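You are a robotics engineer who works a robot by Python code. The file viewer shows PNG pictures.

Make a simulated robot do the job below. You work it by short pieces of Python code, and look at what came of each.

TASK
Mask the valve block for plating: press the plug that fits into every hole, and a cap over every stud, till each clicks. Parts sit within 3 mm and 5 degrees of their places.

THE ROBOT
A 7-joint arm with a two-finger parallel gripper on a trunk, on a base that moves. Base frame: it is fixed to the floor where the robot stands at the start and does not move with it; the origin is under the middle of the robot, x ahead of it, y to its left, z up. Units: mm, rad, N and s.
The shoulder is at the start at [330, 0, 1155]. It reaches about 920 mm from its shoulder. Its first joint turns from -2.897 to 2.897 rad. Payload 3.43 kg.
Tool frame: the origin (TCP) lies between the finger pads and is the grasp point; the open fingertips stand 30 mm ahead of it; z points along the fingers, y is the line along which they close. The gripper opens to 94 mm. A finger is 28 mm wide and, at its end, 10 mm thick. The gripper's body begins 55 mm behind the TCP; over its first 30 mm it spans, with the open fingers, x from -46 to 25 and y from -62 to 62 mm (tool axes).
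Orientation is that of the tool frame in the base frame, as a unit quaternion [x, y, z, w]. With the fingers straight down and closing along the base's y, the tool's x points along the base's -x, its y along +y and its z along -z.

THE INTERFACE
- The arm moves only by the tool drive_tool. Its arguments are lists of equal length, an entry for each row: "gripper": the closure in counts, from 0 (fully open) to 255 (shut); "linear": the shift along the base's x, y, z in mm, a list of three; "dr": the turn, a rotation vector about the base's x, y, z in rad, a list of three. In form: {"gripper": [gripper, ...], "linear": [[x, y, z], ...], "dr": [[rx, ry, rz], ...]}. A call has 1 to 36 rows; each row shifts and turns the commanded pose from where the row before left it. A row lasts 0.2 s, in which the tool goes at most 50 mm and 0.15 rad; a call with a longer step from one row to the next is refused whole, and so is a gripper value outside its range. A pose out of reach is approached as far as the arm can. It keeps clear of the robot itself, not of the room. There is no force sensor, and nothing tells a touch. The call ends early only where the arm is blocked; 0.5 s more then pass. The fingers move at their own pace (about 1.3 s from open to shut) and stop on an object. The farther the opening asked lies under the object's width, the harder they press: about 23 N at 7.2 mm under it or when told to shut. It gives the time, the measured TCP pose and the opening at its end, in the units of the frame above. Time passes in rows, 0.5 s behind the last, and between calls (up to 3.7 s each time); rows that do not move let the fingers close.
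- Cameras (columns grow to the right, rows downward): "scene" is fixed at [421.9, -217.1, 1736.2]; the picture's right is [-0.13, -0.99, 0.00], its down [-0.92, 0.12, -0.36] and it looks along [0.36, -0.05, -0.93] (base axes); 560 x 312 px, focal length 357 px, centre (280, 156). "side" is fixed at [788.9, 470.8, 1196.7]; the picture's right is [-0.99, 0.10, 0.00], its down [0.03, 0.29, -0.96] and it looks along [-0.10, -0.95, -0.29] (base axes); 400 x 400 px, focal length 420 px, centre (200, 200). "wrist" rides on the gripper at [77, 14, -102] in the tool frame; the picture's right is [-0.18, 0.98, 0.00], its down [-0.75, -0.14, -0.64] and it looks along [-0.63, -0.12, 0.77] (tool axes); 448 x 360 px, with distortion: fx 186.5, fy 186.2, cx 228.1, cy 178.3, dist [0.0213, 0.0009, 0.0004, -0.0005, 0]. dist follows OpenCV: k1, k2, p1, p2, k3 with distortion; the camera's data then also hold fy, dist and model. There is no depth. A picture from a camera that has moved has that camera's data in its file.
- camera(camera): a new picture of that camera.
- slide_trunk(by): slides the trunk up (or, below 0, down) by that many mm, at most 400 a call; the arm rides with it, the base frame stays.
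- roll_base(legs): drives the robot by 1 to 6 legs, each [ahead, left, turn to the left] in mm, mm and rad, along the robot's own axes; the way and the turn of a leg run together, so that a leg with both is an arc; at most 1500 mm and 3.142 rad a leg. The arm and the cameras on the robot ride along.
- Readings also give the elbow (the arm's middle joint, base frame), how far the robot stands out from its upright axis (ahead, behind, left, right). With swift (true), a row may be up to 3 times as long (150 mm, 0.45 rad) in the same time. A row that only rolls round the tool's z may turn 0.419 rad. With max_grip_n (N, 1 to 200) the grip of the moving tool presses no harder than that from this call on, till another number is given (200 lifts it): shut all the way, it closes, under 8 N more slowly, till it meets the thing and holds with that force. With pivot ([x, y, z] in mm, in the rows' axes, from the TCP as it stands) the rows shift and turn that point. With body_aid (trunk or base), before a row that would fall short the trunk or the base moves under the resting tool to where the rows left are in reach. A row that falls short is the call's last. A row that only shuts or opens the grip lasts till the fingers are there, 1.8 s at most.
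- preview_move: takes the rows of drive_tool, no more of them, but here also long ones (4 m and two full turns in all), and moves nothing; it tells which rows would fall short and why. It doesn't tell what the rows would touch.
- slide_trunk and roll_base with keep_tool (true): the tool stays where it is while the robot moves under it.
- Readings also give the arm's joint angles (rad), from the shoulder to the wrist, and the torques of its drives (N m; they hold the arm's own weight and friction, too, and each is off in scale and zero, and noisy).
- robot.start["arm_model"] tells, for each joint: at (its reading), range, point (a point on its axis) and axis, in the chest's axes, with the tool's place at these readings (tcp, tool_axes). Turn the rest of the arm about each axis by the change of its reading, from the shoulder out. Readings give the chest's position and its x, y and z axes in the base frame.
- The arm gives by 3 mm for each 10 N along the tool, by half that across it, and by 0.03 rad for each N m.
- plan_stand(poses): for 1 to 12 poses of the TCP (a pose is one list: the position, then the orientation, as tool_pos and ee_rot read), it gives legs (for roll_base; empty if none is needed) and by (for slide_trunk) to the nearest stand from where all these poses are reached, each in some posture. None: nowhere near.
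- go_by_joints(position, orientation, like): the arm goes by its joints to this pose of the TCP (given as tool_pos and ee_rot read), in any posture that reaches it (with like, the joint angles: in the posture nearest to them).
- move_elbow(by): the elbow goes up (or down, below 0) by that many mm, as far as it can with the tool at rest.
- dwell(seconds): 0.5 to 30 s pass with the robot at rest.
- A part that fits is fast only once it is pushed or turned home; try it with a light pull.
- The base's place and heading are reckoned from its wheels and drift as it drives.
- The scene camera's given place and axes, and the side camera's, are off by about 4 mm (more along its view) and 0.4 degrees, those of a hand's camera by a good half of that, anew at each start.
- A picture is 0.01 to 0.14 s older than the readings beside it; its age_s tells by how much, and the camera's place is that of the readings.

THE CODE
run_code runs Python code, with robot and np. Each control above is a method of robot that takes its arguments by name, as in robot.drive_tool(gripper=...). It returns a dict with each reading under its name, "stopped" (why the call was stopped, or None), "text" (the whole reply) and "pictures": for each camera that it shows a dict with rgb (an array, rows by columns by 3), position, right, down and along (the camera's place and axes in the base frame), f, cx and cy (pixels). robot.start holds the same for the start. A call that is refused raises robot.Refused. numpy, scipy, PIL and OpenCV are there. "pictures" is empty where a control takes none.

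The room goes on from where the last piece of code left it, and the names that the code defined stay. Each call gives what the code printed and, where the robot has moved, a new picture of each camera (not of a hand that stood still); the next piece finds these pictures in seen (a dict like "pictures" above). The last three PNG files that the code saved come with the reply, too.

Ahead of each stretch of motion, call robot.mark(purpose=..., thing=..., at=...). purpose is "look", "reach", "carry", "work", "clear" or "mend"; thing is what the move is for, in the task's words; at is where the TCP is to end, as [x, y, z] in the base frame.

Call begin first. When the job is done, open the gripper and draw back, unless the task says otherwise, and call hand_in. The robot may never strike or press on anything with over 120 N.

Request:
begin()

```text
The code runs in /workdir/runs/start0.
t: 0.0
tool_pos: [430.4, -336.3, 1136.0]
ee_rot: [0.001, 1.0, 0.0, 0.0]
opening: 94.2
joint angles: [2.234, 1.588, -0.909, 2.349, 2.084, -2.011, 0.239]
joint torques: [-0.07, 14.75, 7.19, -2.09, -1.01, 0.04, 0.06]
elbow: [126.1, -309.9, 1185.6]
trunk travel left (down, up): [-350.0, 260.0]
robot x, y, heading: [-3.2, 0.9, 0.003]
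stands out: [531.0, 450.0, 290.0, 398.0]
chest position: [330.2, 0.1, 1154.5]
chest axes: [[1.0, 0.0, -0.0001], [0.0, 1.0, 0.0001], [0.0001, -0.0001, 1.0]]
at 0 s; pictures: scene, wrist, side
```

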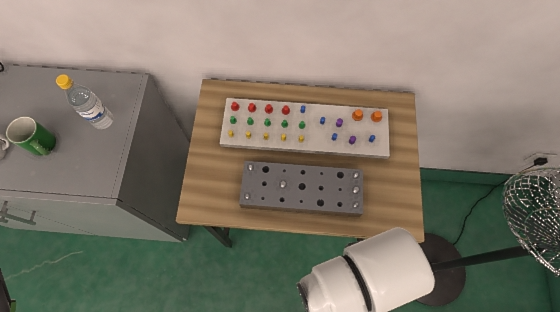

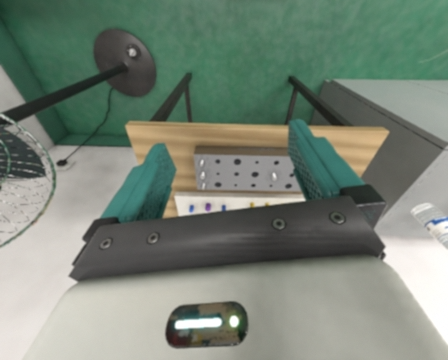

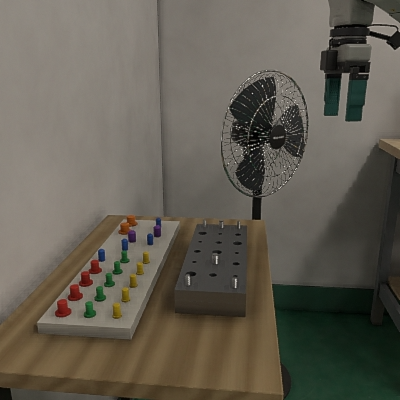

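```python
import numpy as np, cv2
from PIL import Image
s=robot.start
print({k:v for k,v in s.items() if k not in('pictures','text')})
for k,p in s['pictures'].items():
    print(k,{a:(b if a!='rgb' else b.shape) for a,b in p.items()})
def up(img,box,sc,name):
    x0,y0,x1,y1=box
    c=img[y0:y1,x0:x1]
    Image.fromarray(c).resize((c.shape[1]*sc,c.shape[0]*sc),Image.BICUBIC).save(name)
up(s['pictures']['scene']['rgb'],(210,85,400,225),7,'a.png')
up(s['pictures']['side']['rgb'],(20,195,290,350),5,'b.png')
up(s['pictures']['wrist']['rgb'],(160,130,320,225),7,'c.png')
```

```text
{'stopped': None, 't': 0.0, 'tool_pos': [430.4, -336.3, 1136.0], 'ee_rot': [0.001, 1.0, 0.0, 0.0], 'opening': 94.2, 'joint angles': [2.234, 1.588, -0.909, 2.349, 2.084, -2.011, 0.239], 'joint torques': [-0.07, 14.75, 7.19, -2.09, -1.01, 0.04, 0.06], 'elbow': [126.1, -309.9, 1185.6], 'trunk travel left (down, up)': [-350.0, 260.0], 'robot x, y, heading': [-3.2, 0.9, 0.003], 'stands out': [531.0, 450.0, 290.0, 398.0], 'chest position': [330.2, 0.1, 1154.5], 'chest axes': [[1.0, 0.0, -0.0001], [0.0, 1.0, 0.0001], [0.0001, -0.0001, 1.0]], 'arm_model': {'at': [2.23332, 1.58773, -0.90914, 2.35009, 2.08305, -2.0101, 0.23928], 'range': [[-2.86234, 2.86234], [-1.15192, 2.16421], [-2.56563, 2.56563], [0.03491, 2.56563], [-2.86234, 2.86234], [-2.00713, 2.00713], [-3.00197, 3.00197]], 'point': [[-0.1, 0.1, 100.2], [-0.1, 0.1, 0.2], [-68.5, -87.6, 2.1], [-204.7, -310.3, 29.5], [-111.9, -321.3, 91.0], [100.1, -336.1, 186.1], [100.1, -336.1, 116.1]], 'axis': [[0.0001, -0.0001, -1.0], [-0.7885, 0.6151, -0.0001], [-0.615, -0.7884, 0.0169], [-0.4763, 0.3884, 0.7888], [0.8793, 0.2146, 0.4253], [0.237, -0.9715, 0.0002], [0.0, -0.0002, -1.0]], 'slides': [False, False, False, False, False, False, False], 'tcp': [100.1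, -336.1, -18.9], 'tool_axes': [[-1.0, 0.0, 0.0], [0.0, 1.0, -0.0002], [0.0, -0.0002, -1.0]]}}
scene {'position': array([ 421.9, -217.1, 1736.2]), 'right': array([-0.1338, -0.991 ,  0.    ]), 'down': array([-0.9232,  0.1246, -0.3636]), 'along': array([ 0.3603, -0.0486, -0.9315]), 'f': 357.2, 'cx': 280.0, 'cy': 156.0, 'age_s': 0.065, 'rgb': (312, 560, 3)}
wrist {'position': array([ 353.9, -321.7, 1236.5]), 'right': array([1.841e-01, 9.829e-01, 4.000e-04]), 'down': array([ 0.7538, -0.1415,  0.6417]), 'along': array([ 0.6309, -0.1178, -0.767 ]), 'f': 186.5, 'cx': 228.1, 'cy': 178.3, 'fy': 186.2, 'dist': array([ 0.0213,  0.0009,  0.0004, -0.0005,  0.    ]), 'model': 'radial', 'age_s': 0.085, 'rgb': (360, 448, 3)}
side {'position': array([ 788.9,  470.8, 1196.7]), 'right': array([-0.9948,  0.1023,  0.    ]), 'down': array([ 0.03  ,  0.2917, -0.956 ]), 'along': array([-0.0978, -0.951 , -0.2933]), 'f': 420.4, 'cx': 200.0, 'cy': 200.0, 'age_s': 0.067, 'rgb': (400, 400, 3)}
at 0 s; pictures: a.png, b.png, c.png
```

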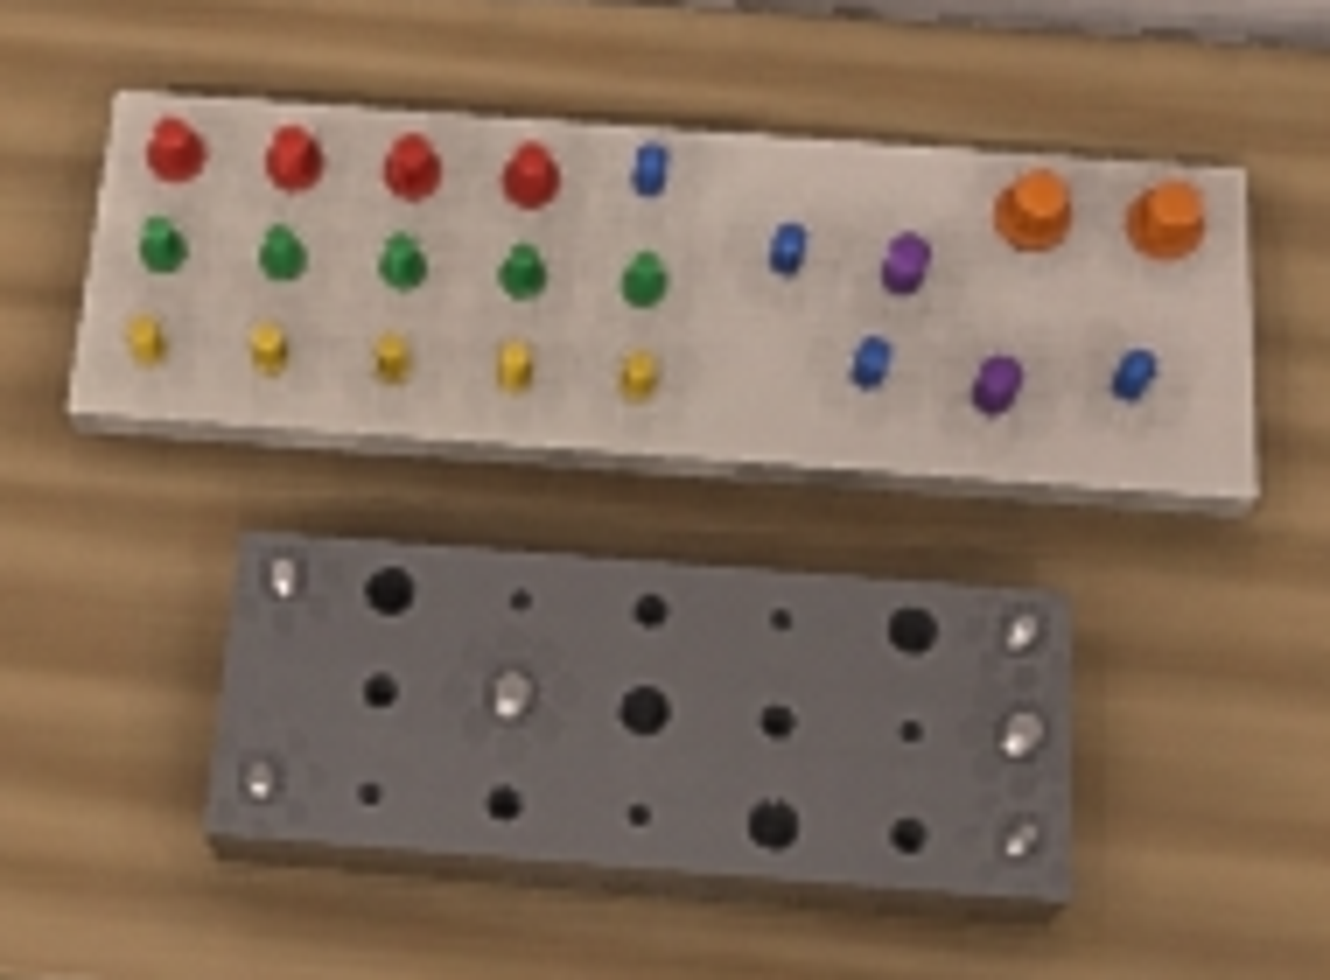

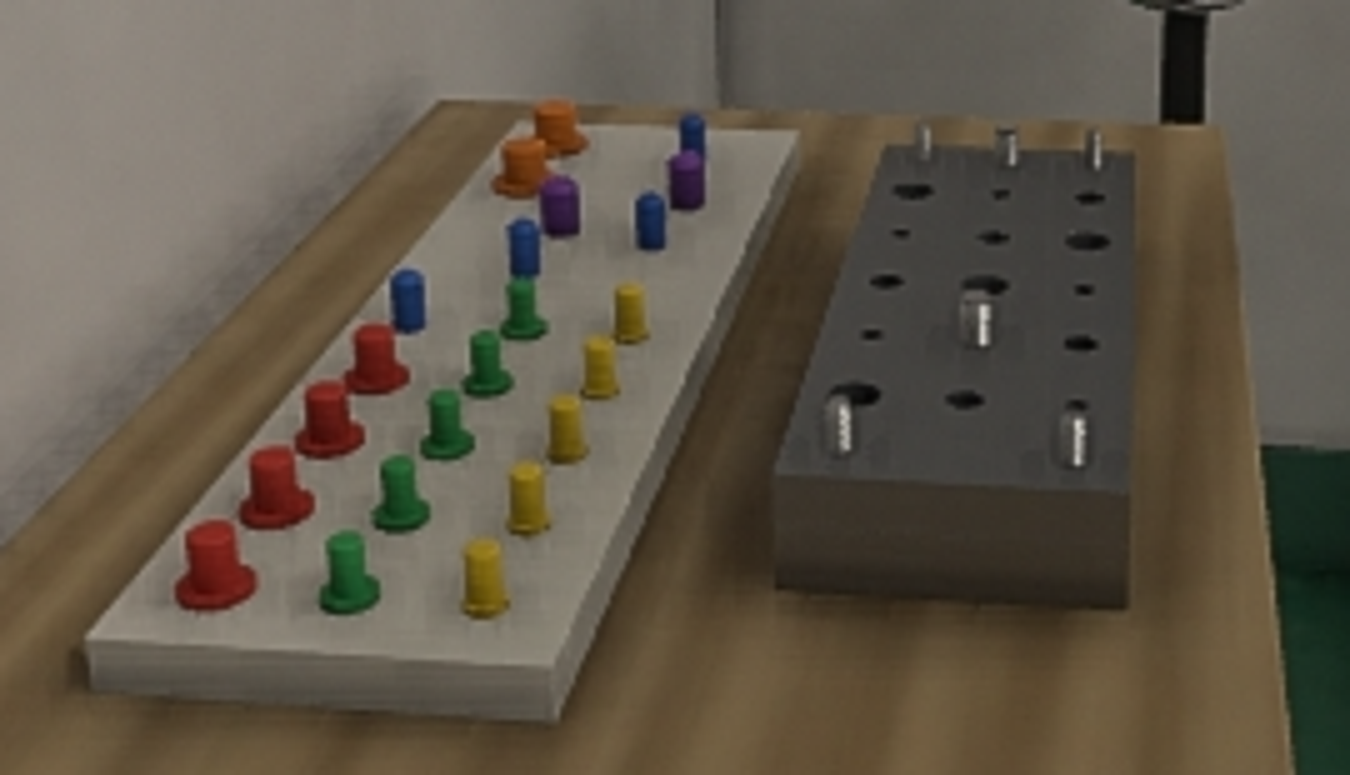

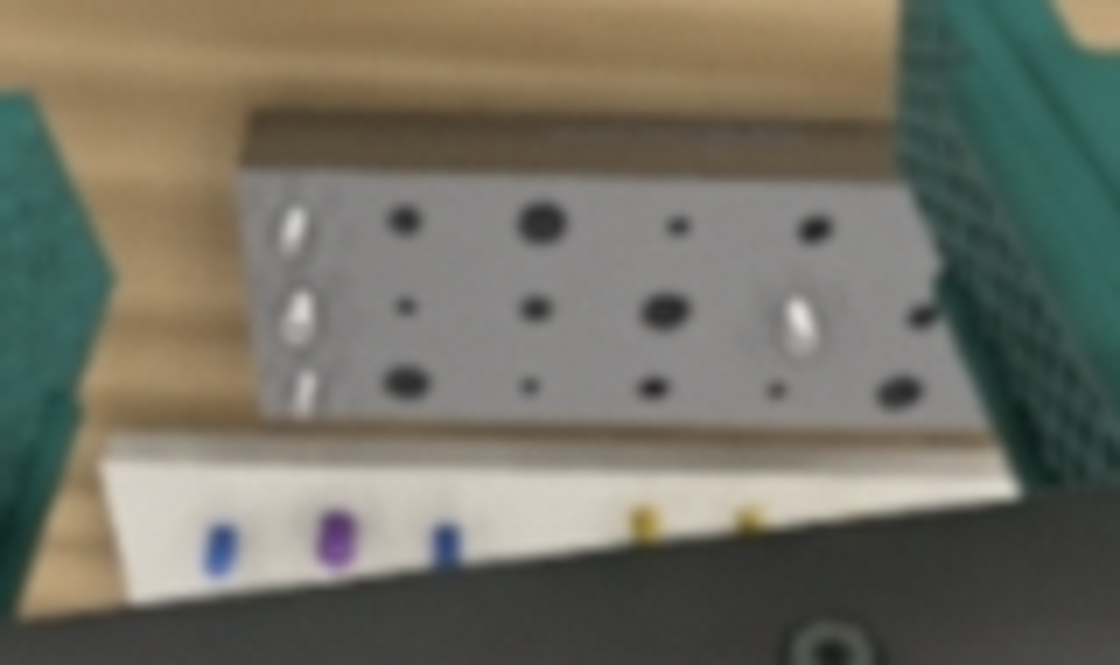

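```python
def avgcam(name,n=8):
    ims=[];
    for i in range(n):
        r=robot.camera(camera=name)
        p=r['pictures'][name]
        ims.append(p['rgb'].astype(np.float32))
    q=dict(p); q['rgb']=np.mean(ims,0); q['sd']=np.std(ims,0).mean()
    return q,r
S0,r=avgcam('scene'); D0,r=avgcam('side'); W0,r=avgcam('wrist')
print(S0['sd'],D0['sd'],W0['sd'])
print(r['text'])
print({k:v for k,v in r.items() if k not in('pictures','text')})
def up(img,box,sc,name,interp=Image.BICUBIC):
    x0,y0,x1,y1=box
    c=np.clip(img[y0:y1,x0:x1],0,255).astype(np.uint8)
    Image.fromarray(c).resize((c.shape[1]*sc,c.shape[0]*sc),interp).save(name)
up(S0['rgb'],(210,85,400,225),7,'a.png')
up(D0['rgb'],(20,195,290,350),5,'b.png')
up(D0['rgb'],(280,0,400,140),7,'c.png')
```

```text
0.69217247 0.6915632 6.988073
taken
{'stopped': None, 'taken': ''}
at 0 s; pictures: a.png, b.png, c.png
```

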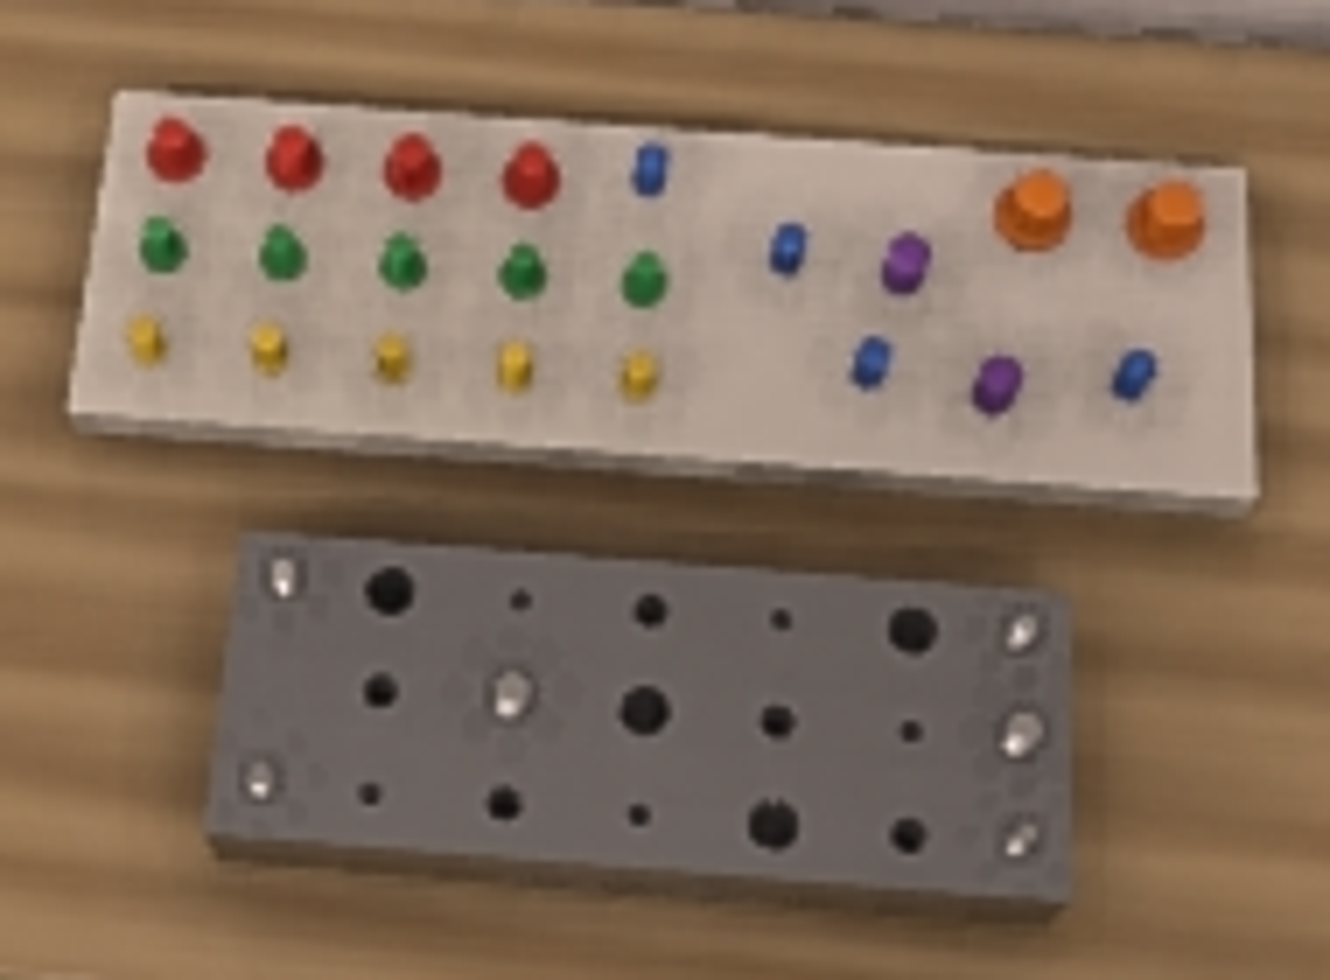

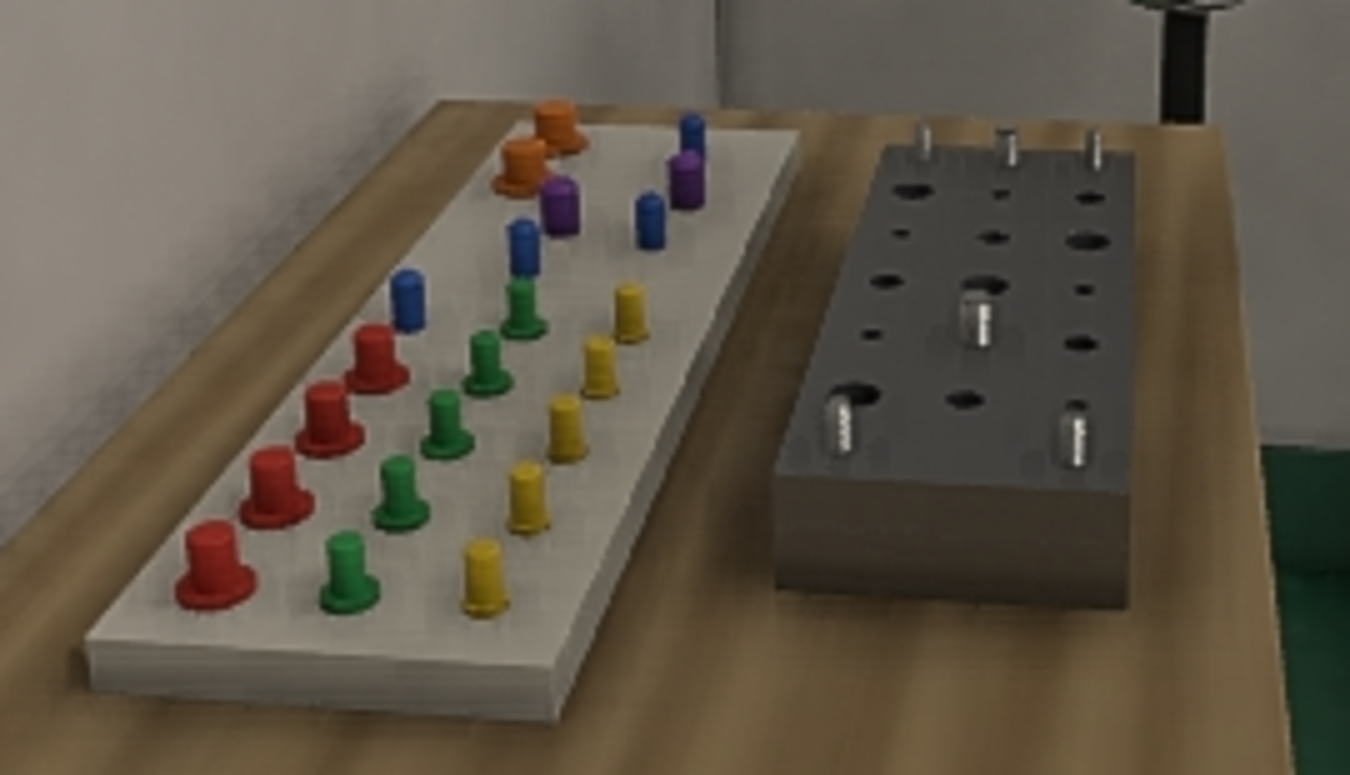

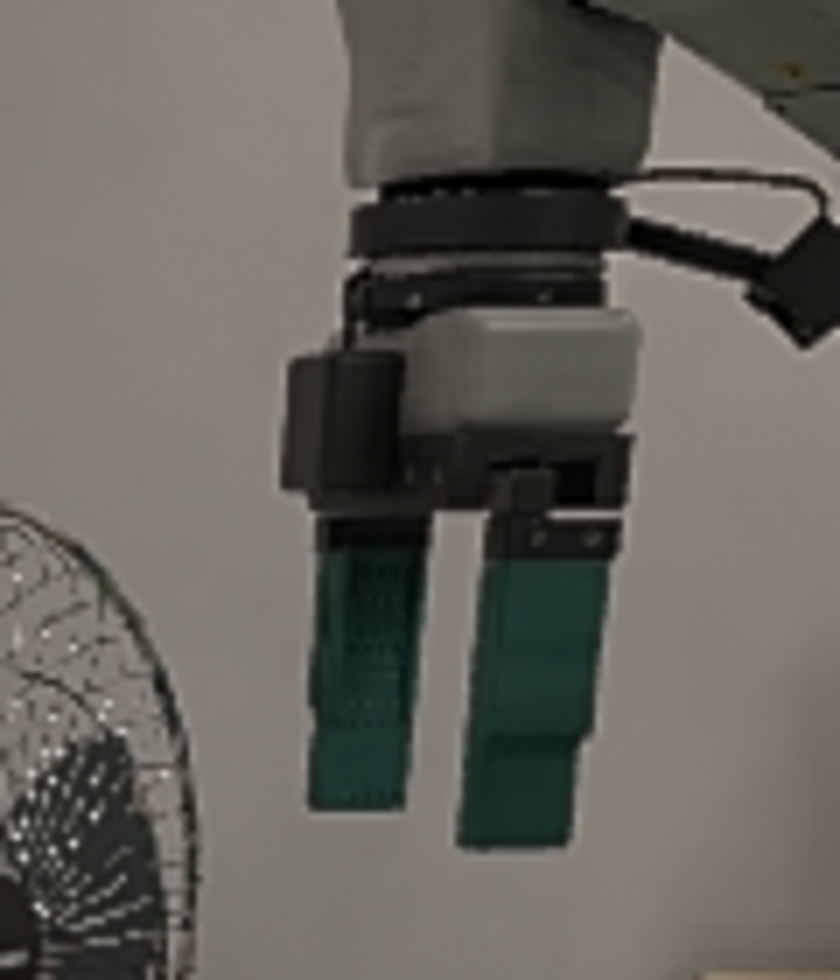

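```python
from scipy.optimize import least_squares
from scipy.spatial.transform import Rotation as Rot
from scipy import ndimage as ndi
def camR(c): return np.array([c['right'],c['down'],c['along']],float)
def proj(c,P):
    P=np.atleast_2d(P).astype(float)
    q=(P-c['position'])@camR(c).T
    x=q[:,0]/q[:,2]; y=q[:,1]/q[:,2]
    if 'dist' in c:
        k1,k2,p1,p2,k3=c['dist']; r2=x*x+y*y; d=1+k1*r2+k2*r2*r2+k3*r2**3
        x,y=x*d+2*p1*x*y+p2*(r2+2*x*x), y*d+p1*(r2+2*y*y)+2*p2*x*y
    return np.c_[c['f']*x+c['cx'],c.get('fy',c['f'])*y+c['cy']]
def ray(c,uv):
    uv=np.atleast_2d(uv).astype(float)
    x=(uv[:,0]-c['cx'])/c['f']; y=(uv[:,1]-c['cy'])/c.get('fy',c['f'])
    if 'dist' in c:
        k1,k2,p1,p2,k3=c['dist']; x0,y0=x.copy(),y.copy()
        for i in range(10):
            r2=x*x+y*y; d=1+k1*r2+k2*r2*r2+k3*r2**3
            x=(x0-2*p1*x*y-p2*(r2+2*x*x))/d; y=(y0-p1*(r2+2*y*y)-2*p2*x*y)/d
    d=np.c_[x,y,np.ones_like(x)]@camR(c)
    return d/np.linalg.norm(d,axis=1)[:,None]
def onz(c,uv,z):
    d=ray(c,uv); t=(z-c['position'][2])/d[:,2]
    return c['position']+d*t[:,None]
def tri(obs):
    A=np.zeros((3,3));b=np.zeros(3)
    for c,uv in obs:
        d=ray(c,uv)[0]; M=np.eye(3)-np.outer(d,d); A+=M; b+=M@c['position']
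    P=np.linalg.solve(A,b)
    return P,[np.round(proj(c,P)[0]-uv,2) for c,uv in obs]
def darkc(img,uv,rx,ry):
    g=img.mean(2); u,v=uv
    x0,x1,y0,y1=int(u-rx-1),int(u+rx+2),int(v-ry-1),int(v+ry+2)
    c=g[y0:y1,x0:x1]; Y,X=np.mgrid[y0:y1,x0:x1]+0.5
    m=((X-u)/rx)**2+((Y-v)/ry)**2<=1
    bg=np.median(c[~m]); w=np.clip(bg-c-2,0,None)*m
    w=np.minimum(w,0.75*w.max())
    return np.array([(w*X).sum(),(w*Y).sum()])/w.sum(), w.sum()/w.max()
# holes: (row, col) row0 = far (x large), col0 = left
hs={(0,0):(390,591,'L'),(0,1):(520,600,'S'),(0,2):(650,610,'M'),(0,3):(781,619,'S'),(0,4):(912,630,'L'),
(1,0):(380,690,'M'),(1,2):(645,710,'L'),(1,3):(777,721,'M'),(1,4):(911,731,'S'),
(2,0):(370,794,'S'),(2,1):(504,803,'M'),(2,2):(639,814,'S'),(2,3):(773,825,'L'),(2,4):(908,835,'M')}
hd={(0,1):(872,334),(0,2):(887,282),(0,3):(901,233),(0,4):(912,191),(1,0):(964,399),(1,3):(993,237),(1,4):(1001,194),(2,1):(1081,343),(2,2):(1085,290),(2,3):(1087,241),(2,4):(1090,197)}
hw={(2,4):(404,220),(2,3):(541,223),(2,2):(679,226),(2,1):(815,229),(1,4):(405,306),(1,3):(536,308),(1,2):(665,311),(0,4):(406,382),(0,3):(530,386),(0,2):(653,388),(0,1):(777,390),(0,0):(899,392)}
oS={};oD={};oW={}
for k,(u,v,t) in hs.items():
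    r={'L':5,'M':4,'S':3}[t]
    oS[k],a=darkc(S0['rgb'],(210+u/7,85+v/7),r,r)
    obs=[(S0,oS[k])]
    if k in hd:
        oD[k],a2=darkc(D0['rgb'],(20+hd[k][0]/5,195+hd[k][1]/5),r+1.5,3);obs.append((D0,oD[k]))
    if k in hw:
        oW[k],a2=darkc(W0['rgb'],(160+hw[k][0]/7,130+hw[k][1]/7),r+.5,r);obs.append((W0,oW[k]))
    if len(obs)>1:
        P,e=tri(obs); print(k,t,P.round(1),e,'dia',round(2*np.sqrt(a/np.pi)*np.linalg.norm(P-S0['position'])/357,1))
```

```text
(0, 0) L [ 731.7 -220.7  849.8] [array([-0.21,  0.12]), array([-0.2 ,  0.11])] dia 18.1
(0, 1) S [ 724.1 -268.4  844.7] [array([-0.46, -0.12]), array([-0.2 , -0.44]), array([-0.32, -0.38])] dia 8.0
(0, 2) M [ 713.6 -316.8  845. ] [array([-0.29, -0.23]), array([-0.12, -0.35]), array([-0.17, -0.41])] dia 12.4
(0, 3) S [ 703.  -365.1  845.5] [array([-0.09, -0.1 ]), array([-0.28, -0.35]), array([ 0.02, -0.42])] dia 8.1
(0, 4) L [ 692.3 -413.3  845.6] [array([-0.02, -0.11]), array([-0.22, -0.29]), array([ 0.07, -0.38])] dia 18.2
(1, 0) M [ 695.3 -212.8  842.9] [array([-0.05,  0.22]), array([-0.28, -0.08])] dia 12.1
(1, 2) L [ 673.5 -308.4  848.7] [array([-0.12,  0.06]), array([-0.1 ,  0.06])] dia 18.2
(1, 3) M [ 663.9 -356.5  845.5] [array([-0.17, -0.05]), array([-0.34, -0.35]), array([-0.04, -0.42])] dia 12.3
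(1, 4) S [ 653.6 -405.   845.9] [array([-0.07, -0.05]), array([-0.28, -0.29]), array([ 0.04, -0.38])] dia 8.4
(2, 1) M [ 646.2 -251.5  845.3] [array([-0.47,  0.2 ]), array([-0.66, -0.53]), array([-0.28, -0.41])] dia 12.4
(2, 2) S [ 635.7 -300.   845.4] [array([-0.33,  0.12]), array([-0.52, -0.41]), array([-0.17, -0.39])] dia 8.2
(2, 3) L [ 625.  -348.1  845.6] [array([-0.17,  0.19]), array([-0.6 , -0.39]), array([-0.01, -0.4 ])] dia 18.5
(2, 4) M [ 614.7 -396.5  845.7] [array([0.03, 0.1 ]), array([-0.43, -0.28]), array([ 0.15, -0.36])] dia 12.8
at 0 s; pictures: none, as the robot has not moved
```

```python
def sS(u,v): return np.array([210+u/7,85+v/7])
def sD(u,v): return np.array([20+u/5,195+v/5])
for n,a,b in [('tray far-left',(115,91),(86,637)),('tray near-left',(68,411),(555,664)),('tray near-right',(1258,497),(799,130)),('tray far-right',(1246,170),(517,123)),
 ('blk far-left',(241,534),(776,472)),('blk near-left',(206,833),(1130,490)),('blk near-right',(1070,898),(1135,152)),('blk far-right',(1070,594),(886,146)),
 ('red0 top',(171,135),(210,530)),('red3 top',(531,160),(373,330)),('grn0 top',(159,230),(345,538)),('grn4 top',(646,264),(521,283)),('yel0 top',(143,328),(482,545)),('yel4 top',(640,364),(629,289)),
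 ('blue0 top',(652,154),(407,273)),('pur0 top',(911,248),(560,181)),('stud',(512,685),(975,296)),('stud00',(281,568),(839,398)),('stud20',(258,771),(1075,415))]:
    P,e=tri([(S0,sS(*a)),(D0,sD(*b))]); print(n,P.round(1),e)
up(D0['rgb'],(45,265,145,330),13,'a.png')
up(D0['rgb'],(90,205,175,275),14,'b.png')
up(D0['rgb'],(170,210,255,300),12,'c.png')
```

```text
tray far-left [ 984.5 -132.8  814.6] [array([-0.09, -0.73]), array([1.22, 0.58])]
tray near-left [ 837.4 -102.6  815.8] [array([-0.02, -0.07]), array([0.11, 0.06])]
tray near-right [ 735.4 -563.7  821.8] [array([ 0.  , -0.06]), array([0.07, 0.05])]
tray far-right [ 881.7 -596.2  818.5] [array([ 0.  , -0.76]), array([0.74, 0.39])]
blk far-left [ 765.4 -167.6  842.4] [array([-0.02, -0.05]), array([0.07, 0.04])]
blk near-left [ 649.8 -143.2  843.1] [array([-0.12,  0.48]), array([-0.69, -0.2 ])]
blk near-right [ 583.5 -448.9  847. ] [array([-0.08,  0.52]), array([-0.51, -0.14])]
blk far-right [ 698.5 -475.2  844.3] [array([-0.01,  0.06]), array([-0.06, -0.  ])]
red0 top [ 948.2 -156.   836.7] [array([-0.1 , -1.01]), array([1.6 , 0.76])]
red3 top [ 915.5 -300.4  838.8] [array([-0.05, -0.9 ]), array([1.17, 0.58])]
grn0 top [ 904.5 -147.4  836.6] [array([-0.05, -0.74]), array([1.16, 0.54])]
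grn4 top [ 861.3 -339.3  839.5] [array([-0.01, -0.63]), array([0.76, 0.38])]
yel0 top [ 860.5 -137.5  837.7] [array([-0.02, -0.46]), array([0.72, 0.33])]
yel4 top [ 817.6 -330.1  839.3] [array([-0.  , -0.35]), array([0.43, 0.21])]
blue0 top [ 908.8 -349.1  841.9] [array([-0.03, -0.55]), array([0.67, 0.35])]
pur0 top [ 851.3 -444.5  843.8] [array([-0.01, -0.34]), array([0.37, 0.2 ])]
stud [ 685.4 -260.6  862. ] [array([-0.05,  0.24]), array([-0.3 , -0.09])]
stud00 [ 742.7 -182.1  861.6] [array([-0.01, -0.07]), array([0.1 , 0.05])]
stud20 [ 665.2 -165.2  860.4] [array([-0.14,  0.64]), array([-0.9 , -0.28])]
at 0 s; pictures: a.png, b.png, c.png
```

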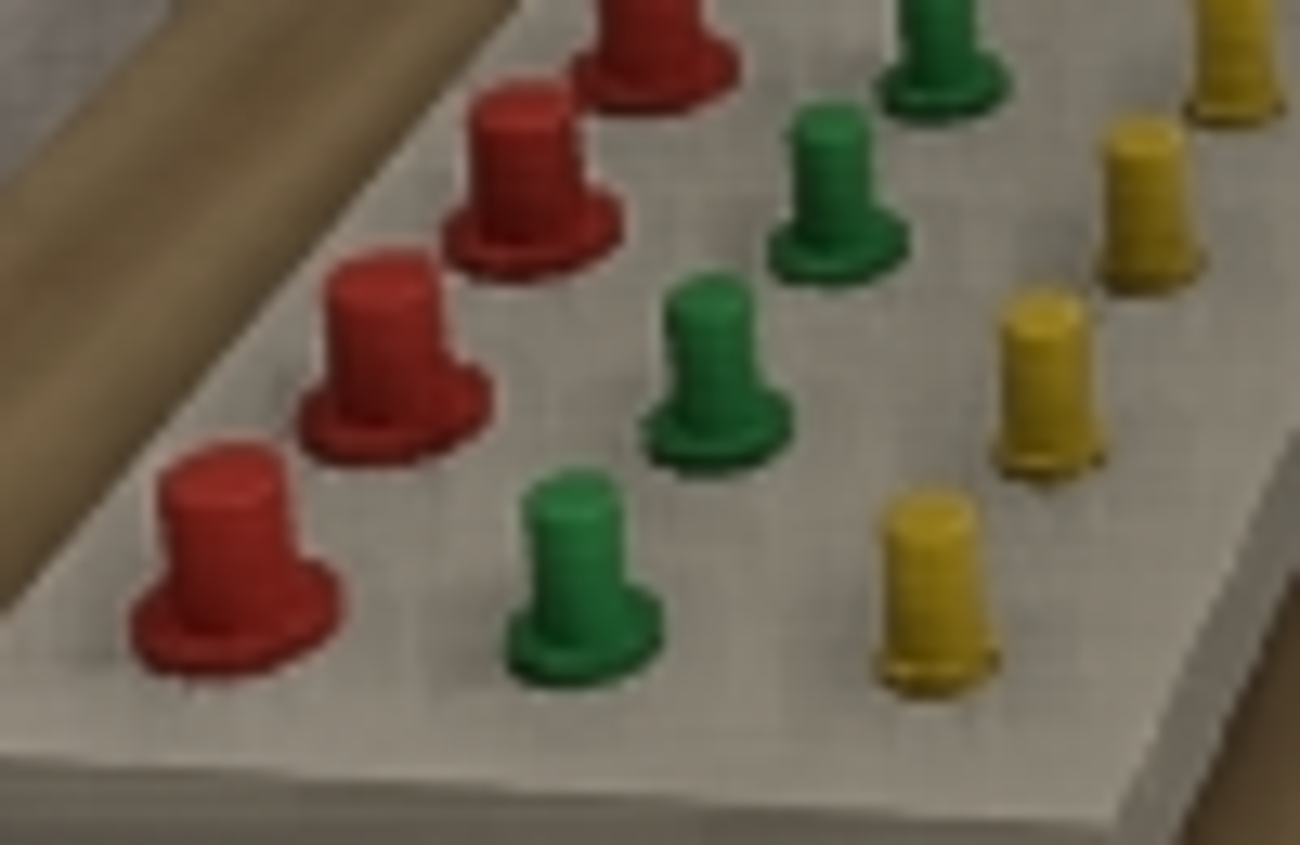

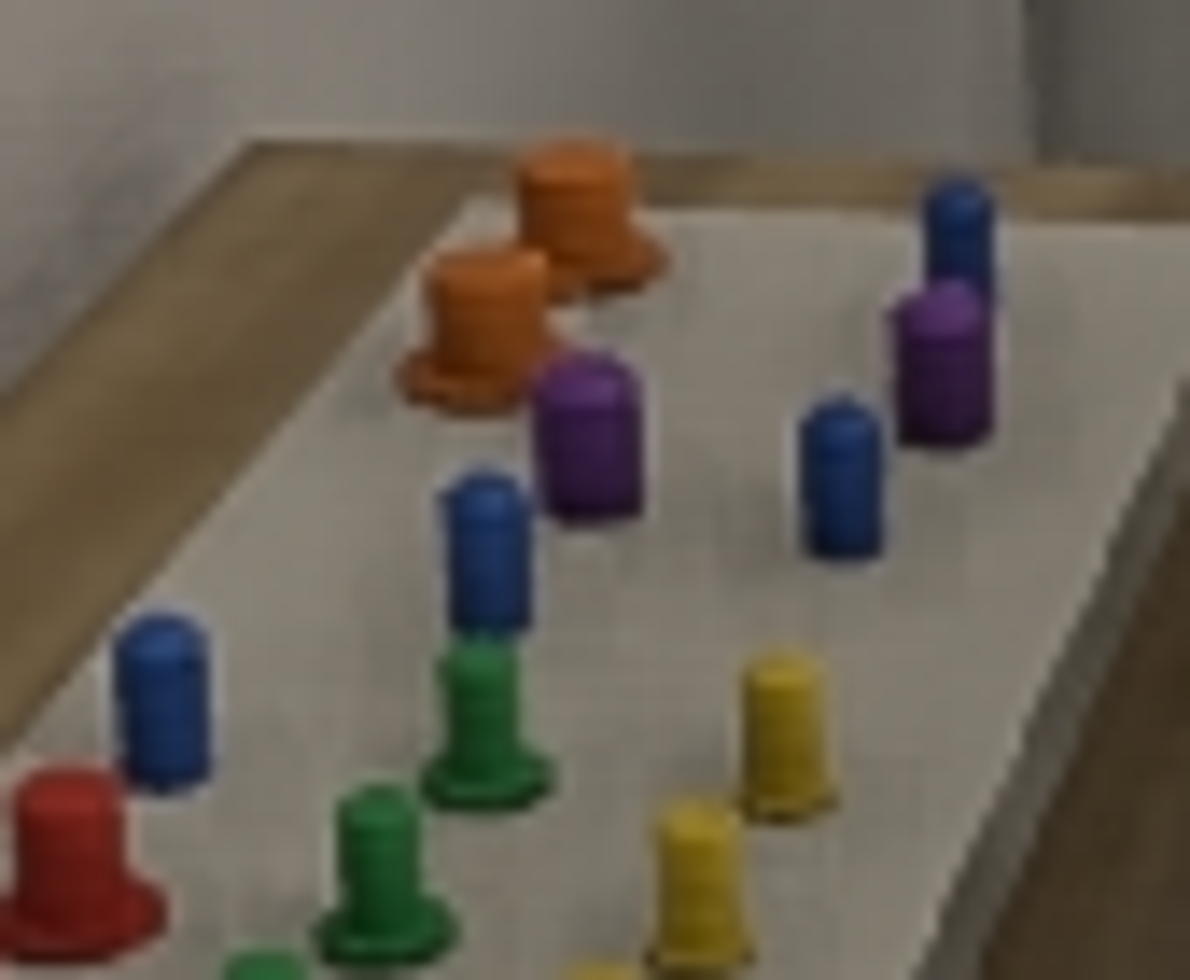

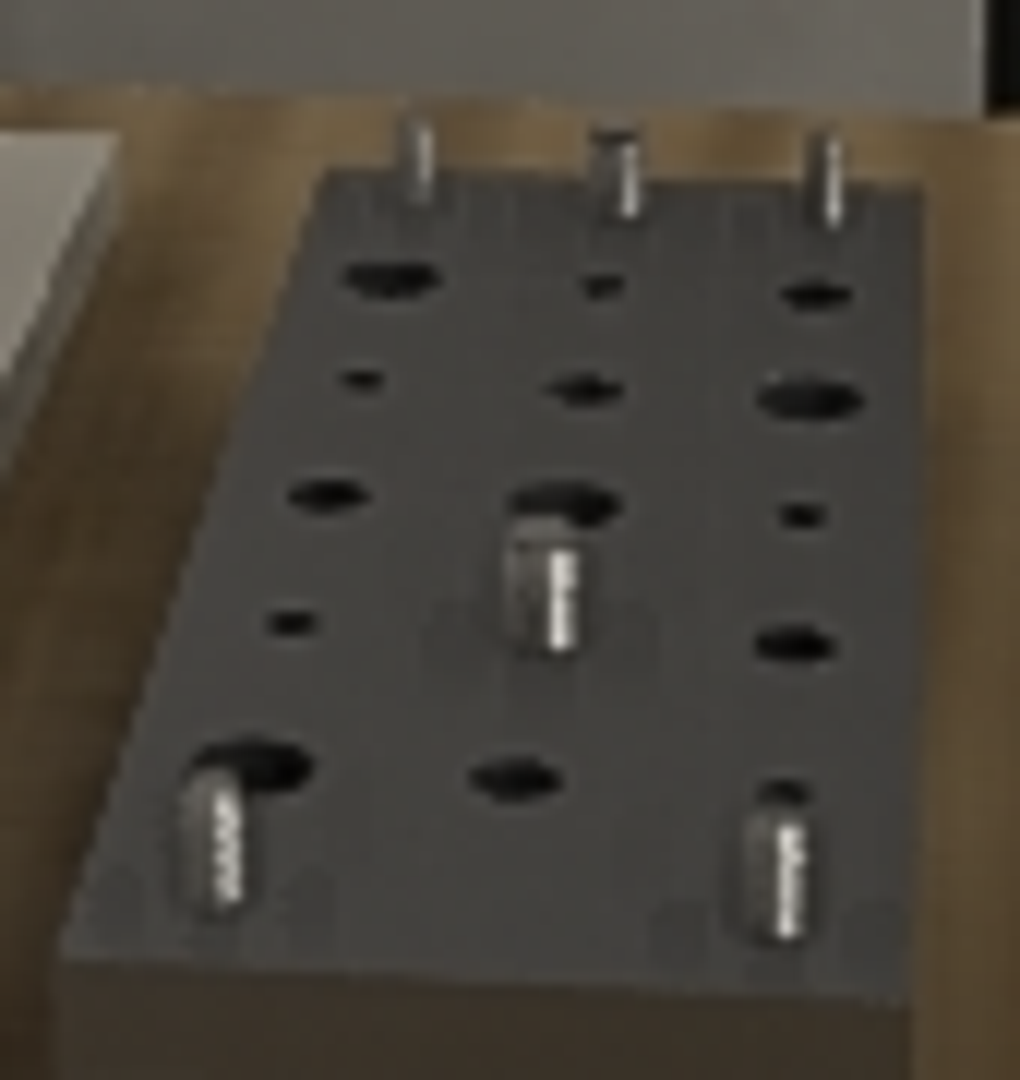

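```python
YAW=np.radians(-12.3)
def Rtool(yaw): return Rot.from_euler('z',yaw)*Rot.from_quat([0,1,0,0])
p0=np.array(robot.start['tool_pos'])
pts=[[660,-300,970],[820,-330,900],[820,-330,850],[948,-156,900],[948,-156,850],[665,-165,870],[605,-435,870],[770,-520,900],[770,-520,850],[908,-349,850]]
lin=np.diff(np.array([p0]+pts),axis=0)
dr=[[0,0,YAW]]+[[0,0,0]]*(len(lin)-1)
r=robot.preview_move(gripper=[0]*len(lin),linear=lin.tolist(),dr=dr); print(r['text'])
q=Rtool(YAW).as_quat().tolist()
r=robot.plan_stand(poses=[list(p)+q for p in pts]); print(r['text'])
print([m for m in dir(robot) if not m.startswith('_')])
import time
```

```text
every row is in reach
legs: [[75.0, -75.0, 0.0]]
by: 0.0
['Refused', 'start']
at 0 s; pictures: scene, wrist, side
```

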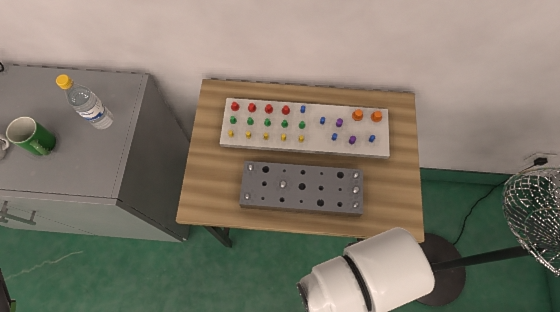

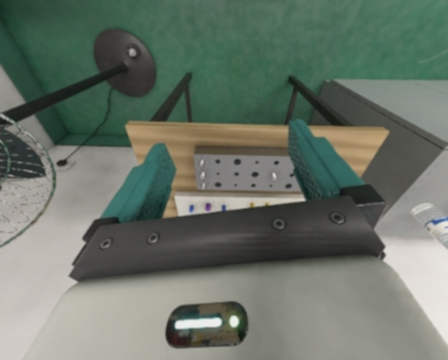

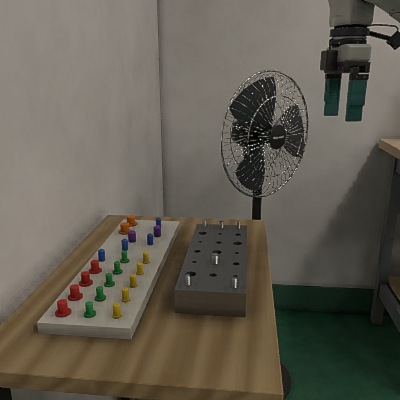

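```python
parts0={'R0':(175,153),'R1':(294,161),'R2':(412,170),'R3':(531,178),'G0':(163,248),'G1':(282,257),'G2':(403,266),'G3':(523,274),'G4':(644,283),
'Y0':(147,346),'Y1':(268,355),'Y2':(391,363),'Y3':(514,372),'Y4':(638,381),'B0':(648,182),'B1':(785,260),'B2':(867,374),'B3':(1127,386),'P0':(902,274),'P1':(993,395),'O0':(1031,214),'O1':(1164,222)}
U=np.array([np.cos(YAW),np.sin(YAW),0]);V=np.array([-np.sin(YAW),np.cos(YAW),0])
PP={}
for k,v in parts0.items():
    P=onz(S0,sS(*v),820)[0]; PP[k]=P
    print(k,P.round(1),round(P@U,1),round(P@V,1),'reach',round(np.linalg.norm(P+[0,0,235]-np.array([330,0,1155]))))
for k in oS:
    P=onz(S0,oS[k],845.5)[0]; print(k,P.round(1),round(P@U,1),round(P@V,1))
am=robot.start['arm_model']
AT=np.array(am['at']);PT=np.array(am['point']);AX=np.array(am['axis']);AX/=np.linalg.norm(AX,axis=1)[:,None]
def fk(q):
    R=np.eye(3);t=np.zeros(3);pts=[];axs=[]
    for i in range(7):
        p=R@PT[i]+t;a=R@AX[i];pts.append(p);axs.append(a)
        Ri=Rot.from_rotvec(a*(q[i]-AT[i])).as_matrix()
        R=Ri@R;t=Ri@(t-p)+p
    tcp=R@np.array(am['tcp'])+t
    J=np.array([np.r_[np.cross(a,tcp-p)/1000,a] for a,p in zip(axs,pts)]).T
    return tcp,R@np.array(am['tool_axes']).T,J,np.array(pts)
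for e in [0.035,0.3,0.5,0.8,1.0]:
    q=AT.copy();q[3]=e; print(e,np.linalg.norm(fk(q)[3][5]))
```

```text
R0 [ 945.9 -155.7  820. ] 957.4 49.4 reach 643
R1 [ 935.6 -204.3  820. ] 957.6 -0.3 reach 647
R2 [ 924.8 -252.3  820. ] 957.3 -49.5 reach 654
R3 [ 914.5 -300.7  820. ] 957.6 -99.0 reach 665
G0 [ 902.6 -146.9  820. ] 913.2 48.8 reach 600
G1 [ 892.  -194.7  820. ] 913.0 -0.3 reach 603
G2 [ 881.3 -243.3  820. ] 912.9 -49.9 reach 611
G3 [ 871.2 -291.3  820. ] 913.2 -99.0 reach 623
G4 [ 860.5 -339.5  820. ] 913.1 -148.4 reach 638
Y0 [ 859.5 -136.7  820. ] 868.9 49.5 reach 556
Y1 [ 849.  -184.6  820. ] 868.8 0.5 reach 560
Y2 [ 838.9 -233.2  820. ] 869.3 -49.2 reach 569
Y3 [ 828.3 -281.6  820. ] 869.3 -98.7 reach 581
Y4 [ 817.8 -330.3  820. ] 869.4 -148.5 reach 598
B0 [ 906.2 -348.4  820. ] 959.6 -147.3 reach 681
B1 [ 863.1 -398.2  820. ] 928.2 -205.2 reach 673
B2 [ 808.5 -421.8  820. ] 879.8 -239.9 reach 646
B3 [ 789.4 -524.   820. ] 882.9 -343.8 reach 704
P0 [ 850.5 -444.4  820. ] 925.6 -253.0 reach 692
P1 [ 792.8 -470.   820. ] 874.7 -290.3 reach 667
O0 [ 870.4 -502.3  820. ] 957.4 -305.3 reach 745
O1 [ 859.5 -555.7  820. ] 958.1 -359.8 reach 774
(0, 0) [ 733.5 -221.3  845.5] 763.7 -59.9
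(0, 1) [ 723.4 -269.5  845.5] 764.2 -109.2
(0, 2) [ 712.6 -317.3  845.5] 763.9 -158.2
(0, 3) [ 702.7 -365.3  845.5] 764.4 -207.2
(0, 4) [ 691.9 -413.3  845.5] 764.1 -256.4
(1, 0) [ 695.  -212.9  845.5] 724.4 -60.0
(1, 2) [ 674.4 -309.   845.5] 724.8 -158.3
(1, 3) [ 663.7 -356.9  845.5] 724.5 -207.4
(1, 4) [ 653.5 -405.2  845.5] 724.8 -256.6
(2, 0) [ 656.8 -204.6  845.5] 685.3 -60.0
(2, 1) [ 646.5 -252.7  845.5] 685.5 -109.2
(2, 2) [ 635.8 -300.8  845.5] 685.3 -158.4
(2, 3) [ 625.4 -348.7  845.5] 685.3 -207.4
(2, 4) [ 615.  -396.5  845.5] 685.3 -256.4
0.035 705.2745028719809
0.3 715.2261965424029
0.5 714.4673965076482
0.8 700.0171203492237
1.0 681.6509342365812
at 0 s; pictures: none, as the robot has not moved
```

```python
import pickle
LOG=[]; VIEWS=[]
CMD=np.array(robot.start['tool_pos'],float); GRIP=0
def cnt(mm): return int(round(np.clip(255*(1-mm/94.),0,255)))
def rows(P,g=None,dr=None,**kw):
    """P: absolute commanded positions, one per row"""
    global CMD,GRIP,LAST
    P=np.atleast_2d(np.array(P,float)); n=len(P)
    lin=np.diff(np.vstack([CMD,P]),axis=0)
    if g is None: g=GRIP
    g=[int(g)]*n if np.isscalar(g) else [int(round(x)) for x in g]
    dr=np.zeros((n,3)) if dr is None else np.array(dr,float)
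    r=robot.drive_tool(gripper=g,linear=lin.tolist(),dr=dr.tolist(),**kw)
    CMD=P[-1].copy(); GRIP=g[-1]; LAST=r
    LOG.append(dict(cmd=CMD.copy(),**{k:v for k,v in r.items() if k not in('pictures',)}))
    Rm=Rot.from_quat(r['ee_rot']); e=(Rm*Rtool(YAW).inv()).as_rotvec()
    print(f"t{r['t']} n{n} cmd{CMD.round(2)} meas-cmd{(np.array(r['tool_pos'])-CMD).round(2)} rot{e.round(4)} open {r['opening']} stop {r['stopped']}")
    return r
def ease(a,b,n):
    s=(1-np.cos(np.pi*np.arange(1,n+1)/n))/2
    return a+np.outer(s,np.array(b)-a),s
def wview(r,tag,n=6):
    W,_=avgcam('wrist',n)
    W['tool_pos']=np.array(r['tool_pos']);W['ee_rot']=np.array(r['ee_rot']);W['tag']=tag;W['cmd']=CMD.copy();W['q']=np.array(r['joint angles']);W['opening']=r['opening']
    VIEWS.append(W); return W
W0['tool_pos']=np.array(robot.start['tool_pos']);W0['ee_rot']=np.array(robot.start['ee_rot']);W0['tag']='start';VIEWS.append(W0)
robot.mark(purpose='reach',thing='red plug',at=[914.5,-300.7,855])
P,s=ease(CMD,[690,-318,985],10)
R0=Rot.from_quat(robot.start['ee_rot'])
r=rows(P,0,np.outer(np.diff(np.r_[0,s]),[0,0,YAW]))
print(r['text'])
W1=wview(r,'overblock')
up(W1['rgb'],(0,0,448,240),3,'a.png')
```

```text
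t2.4 n10 cmd[ 690. -318.  985.] meas-cmd[ 0.  -0.3 -2.9] rot[ 0.0018 -0.0022  0.0022] open 94.2 stop None
t: 2.4
tool_pos: [690.0, -318.3, 982.1]
ee_rot: [0.106, 0.994, 0.001, 0.001]
opening: 94.2
joint angles: [1.621, 1.681, -1.548, 2.077, 1.679, -1.534, 0.667]
joint torques: [0.32, 16.58, 9.64, 0.18, -1.19, 0.15, 0.04]
elbow: [348.6, -368.9, 1196.2]
joints allow a turn about the tool's z of: [2.269, -3.665]
trunk travel left (down, up): [-350.0, 260.0]
robot x, y, heading: [-3.2, 0.9, 0.003]
stands out: [738.0, 450.0, 290.0, 442.0]
chest position: [328.7, -0.3, 1153.4]
chest axes: [[1.0, 0.0, -0.0002], [0.0, 1.0, 0.0001], [0.0002, -0.0001, 1.0]]
at 2 s; pictures: scene, wrist, side, a.png
```

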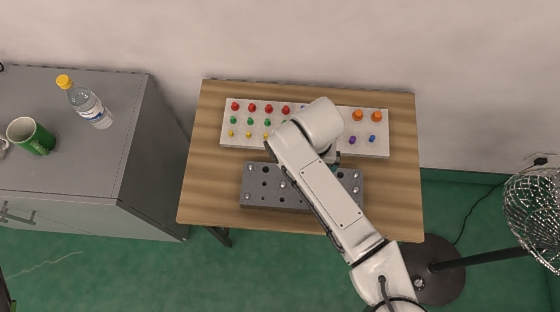

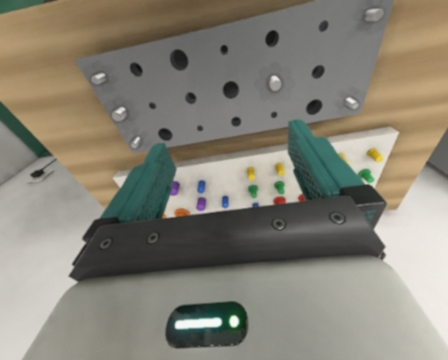

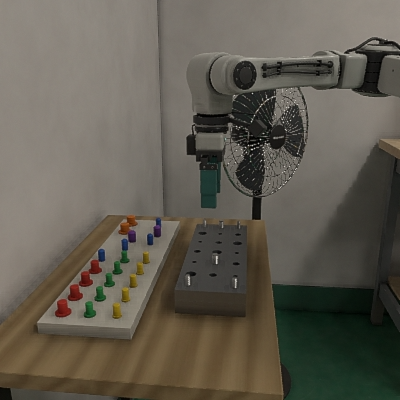

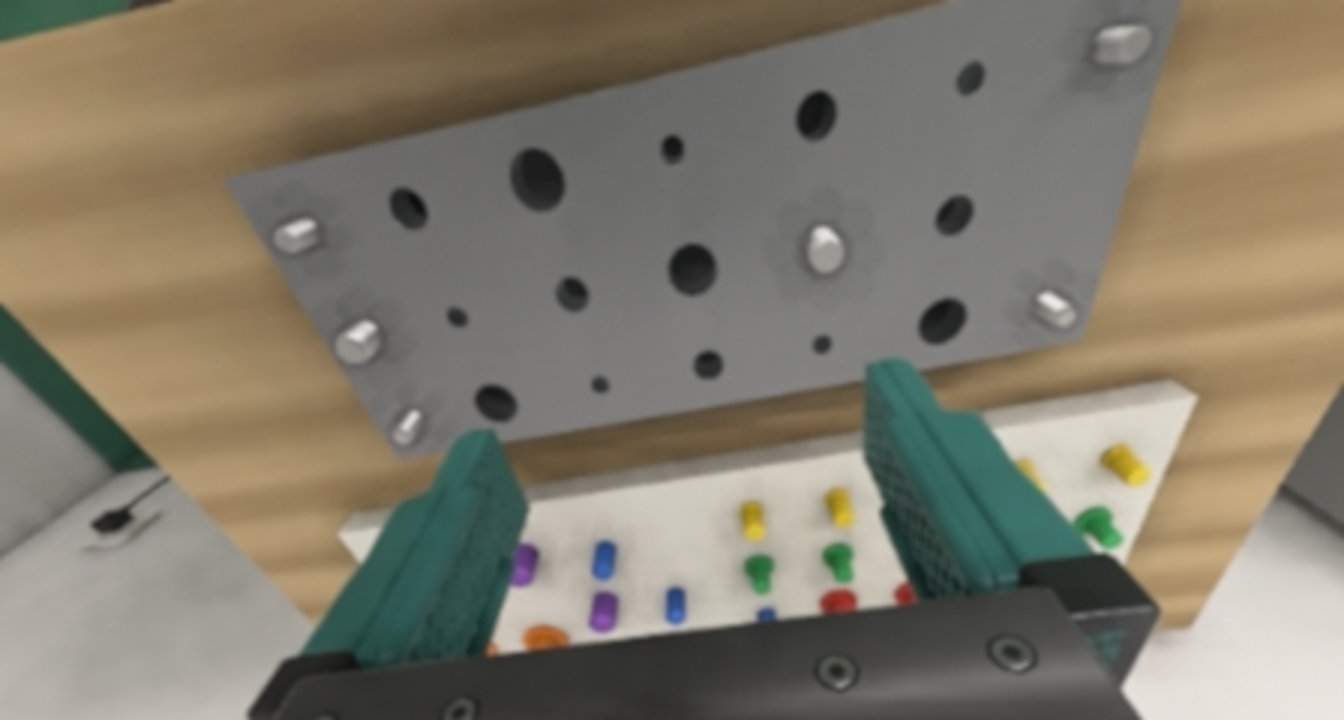

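```python
print(r['pictures']['wrist']['position'],W1['position'],r['pictures']['wrist']['along'],W1['along'])
for W in VIEWS:
    Rt=Rot.from_quat(W['ee_rot']).as_matrix()
    print(Rt.T@(W['position']-W['tool_pos']),(camR(W)@Rt).round(4).tolist())
HD={'L':18.,'M':12.,'S':8.}
HT={k:v[2] for k,v in hs.items()}
HP={k:onz(S0,oS[k],845.5)[0] for k in oS}
def samp(img,uv):
    uv=np.asarray(uv); sh=uv.shape[:-1]; uv=uv.reshape(-1,2)
    if img.ndim==2: return ndi.map_coordinates(img,[uv[:,1]-.5,uv[:,0]-.5],order=1,mode='nearest').reshape(sh)
    return np.stack([samp(img[...,i],uv) for i in range(3)],-1).reshape(sh+(3,))
def holefit(c,P,d,it=3,angs=None):
    """subpixel rim fit on the plane z=P[2]; returns centre, diameter, rms"""
    g=c['rgb'].mean(2); P=P.copy(); rr=d/2
    th=np.radians(np.arange(0,360,10)) if angs is None else np.radians(angs)
    for i in range(it):
        c0=proj(c,P)[0]
        rim=proj(c,P+rr*np.c_[np.cos(th),np.sin(th),0*th])
        tan=proj(c,P+rr*np.c_[np.cos(th+.01),np.sin(th+.01),0*th])-rim
        nr=np.c_[tan[:,1],-tan[:,0]]; nr/=np.linalg.norm(nr,axis=1)[:,None]; nr*=np.sign(((rim-c0)*nr).sum(1))[:,None]
        s=np.arange(-2.2,3.01,0.1); pts=[]
        prof=samp(g,rim[:,None,:]+s[None,:,None]*nr[:,None,:])
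        for j in range(len(th)):
            p=prof[j]; lo=p[:6].mean(); hi=p[-6:].mean()
            if hi-lo<12: continue
            a=np.clip((p-lo)/(hi-lo),0,1); e=s[-1]+.05-a.sum()*.1
            pts.append(rim[j]+e*nr[j])
        Q=onz(c,np.array(pts),P[2])
        f=least_squares(lambda x:np.hypot(Q[:,0]-x[0],Q[:,1]-x[1])-x[2],[P[0],P[1],rr],loss='soft_l1',f_scale=.2)
        P[:2]=f.x[:2]; rr=f.x[2]
    return P,2*rr,np.sqrt(np.mean(f.fun**2))
oW1={}
for k in HP:
    uv=proj(W1,HP[k])[0]; uv,_=darkc(W1['rgb'],uv,HD[HT[k]]/2+4,HD[HT[k]]/2+4)
    P,d,e=holefit(W1,onz(W1,uv,845.5)[0],HD[HT[k]]); oW1[k]=proj(W1,P)[0]
    print(k,HT[k],(P-HP[k]).round(2),round(d,2),round(e,2),round(P@U,2),round(P@V,2))
```

```text
Traceback (most recent call last):
  File "code8", line 2, in <module>
    print(r['pictures']['wrist']['position'],W1['position'],r['pictures']['wrist']['along'],W1['along'])
          ~~~~~~~~~~~~~^^^^^^^^^
KeyError: 'wrist'
at 2 s; pictures: none, as the robot has not moved
```

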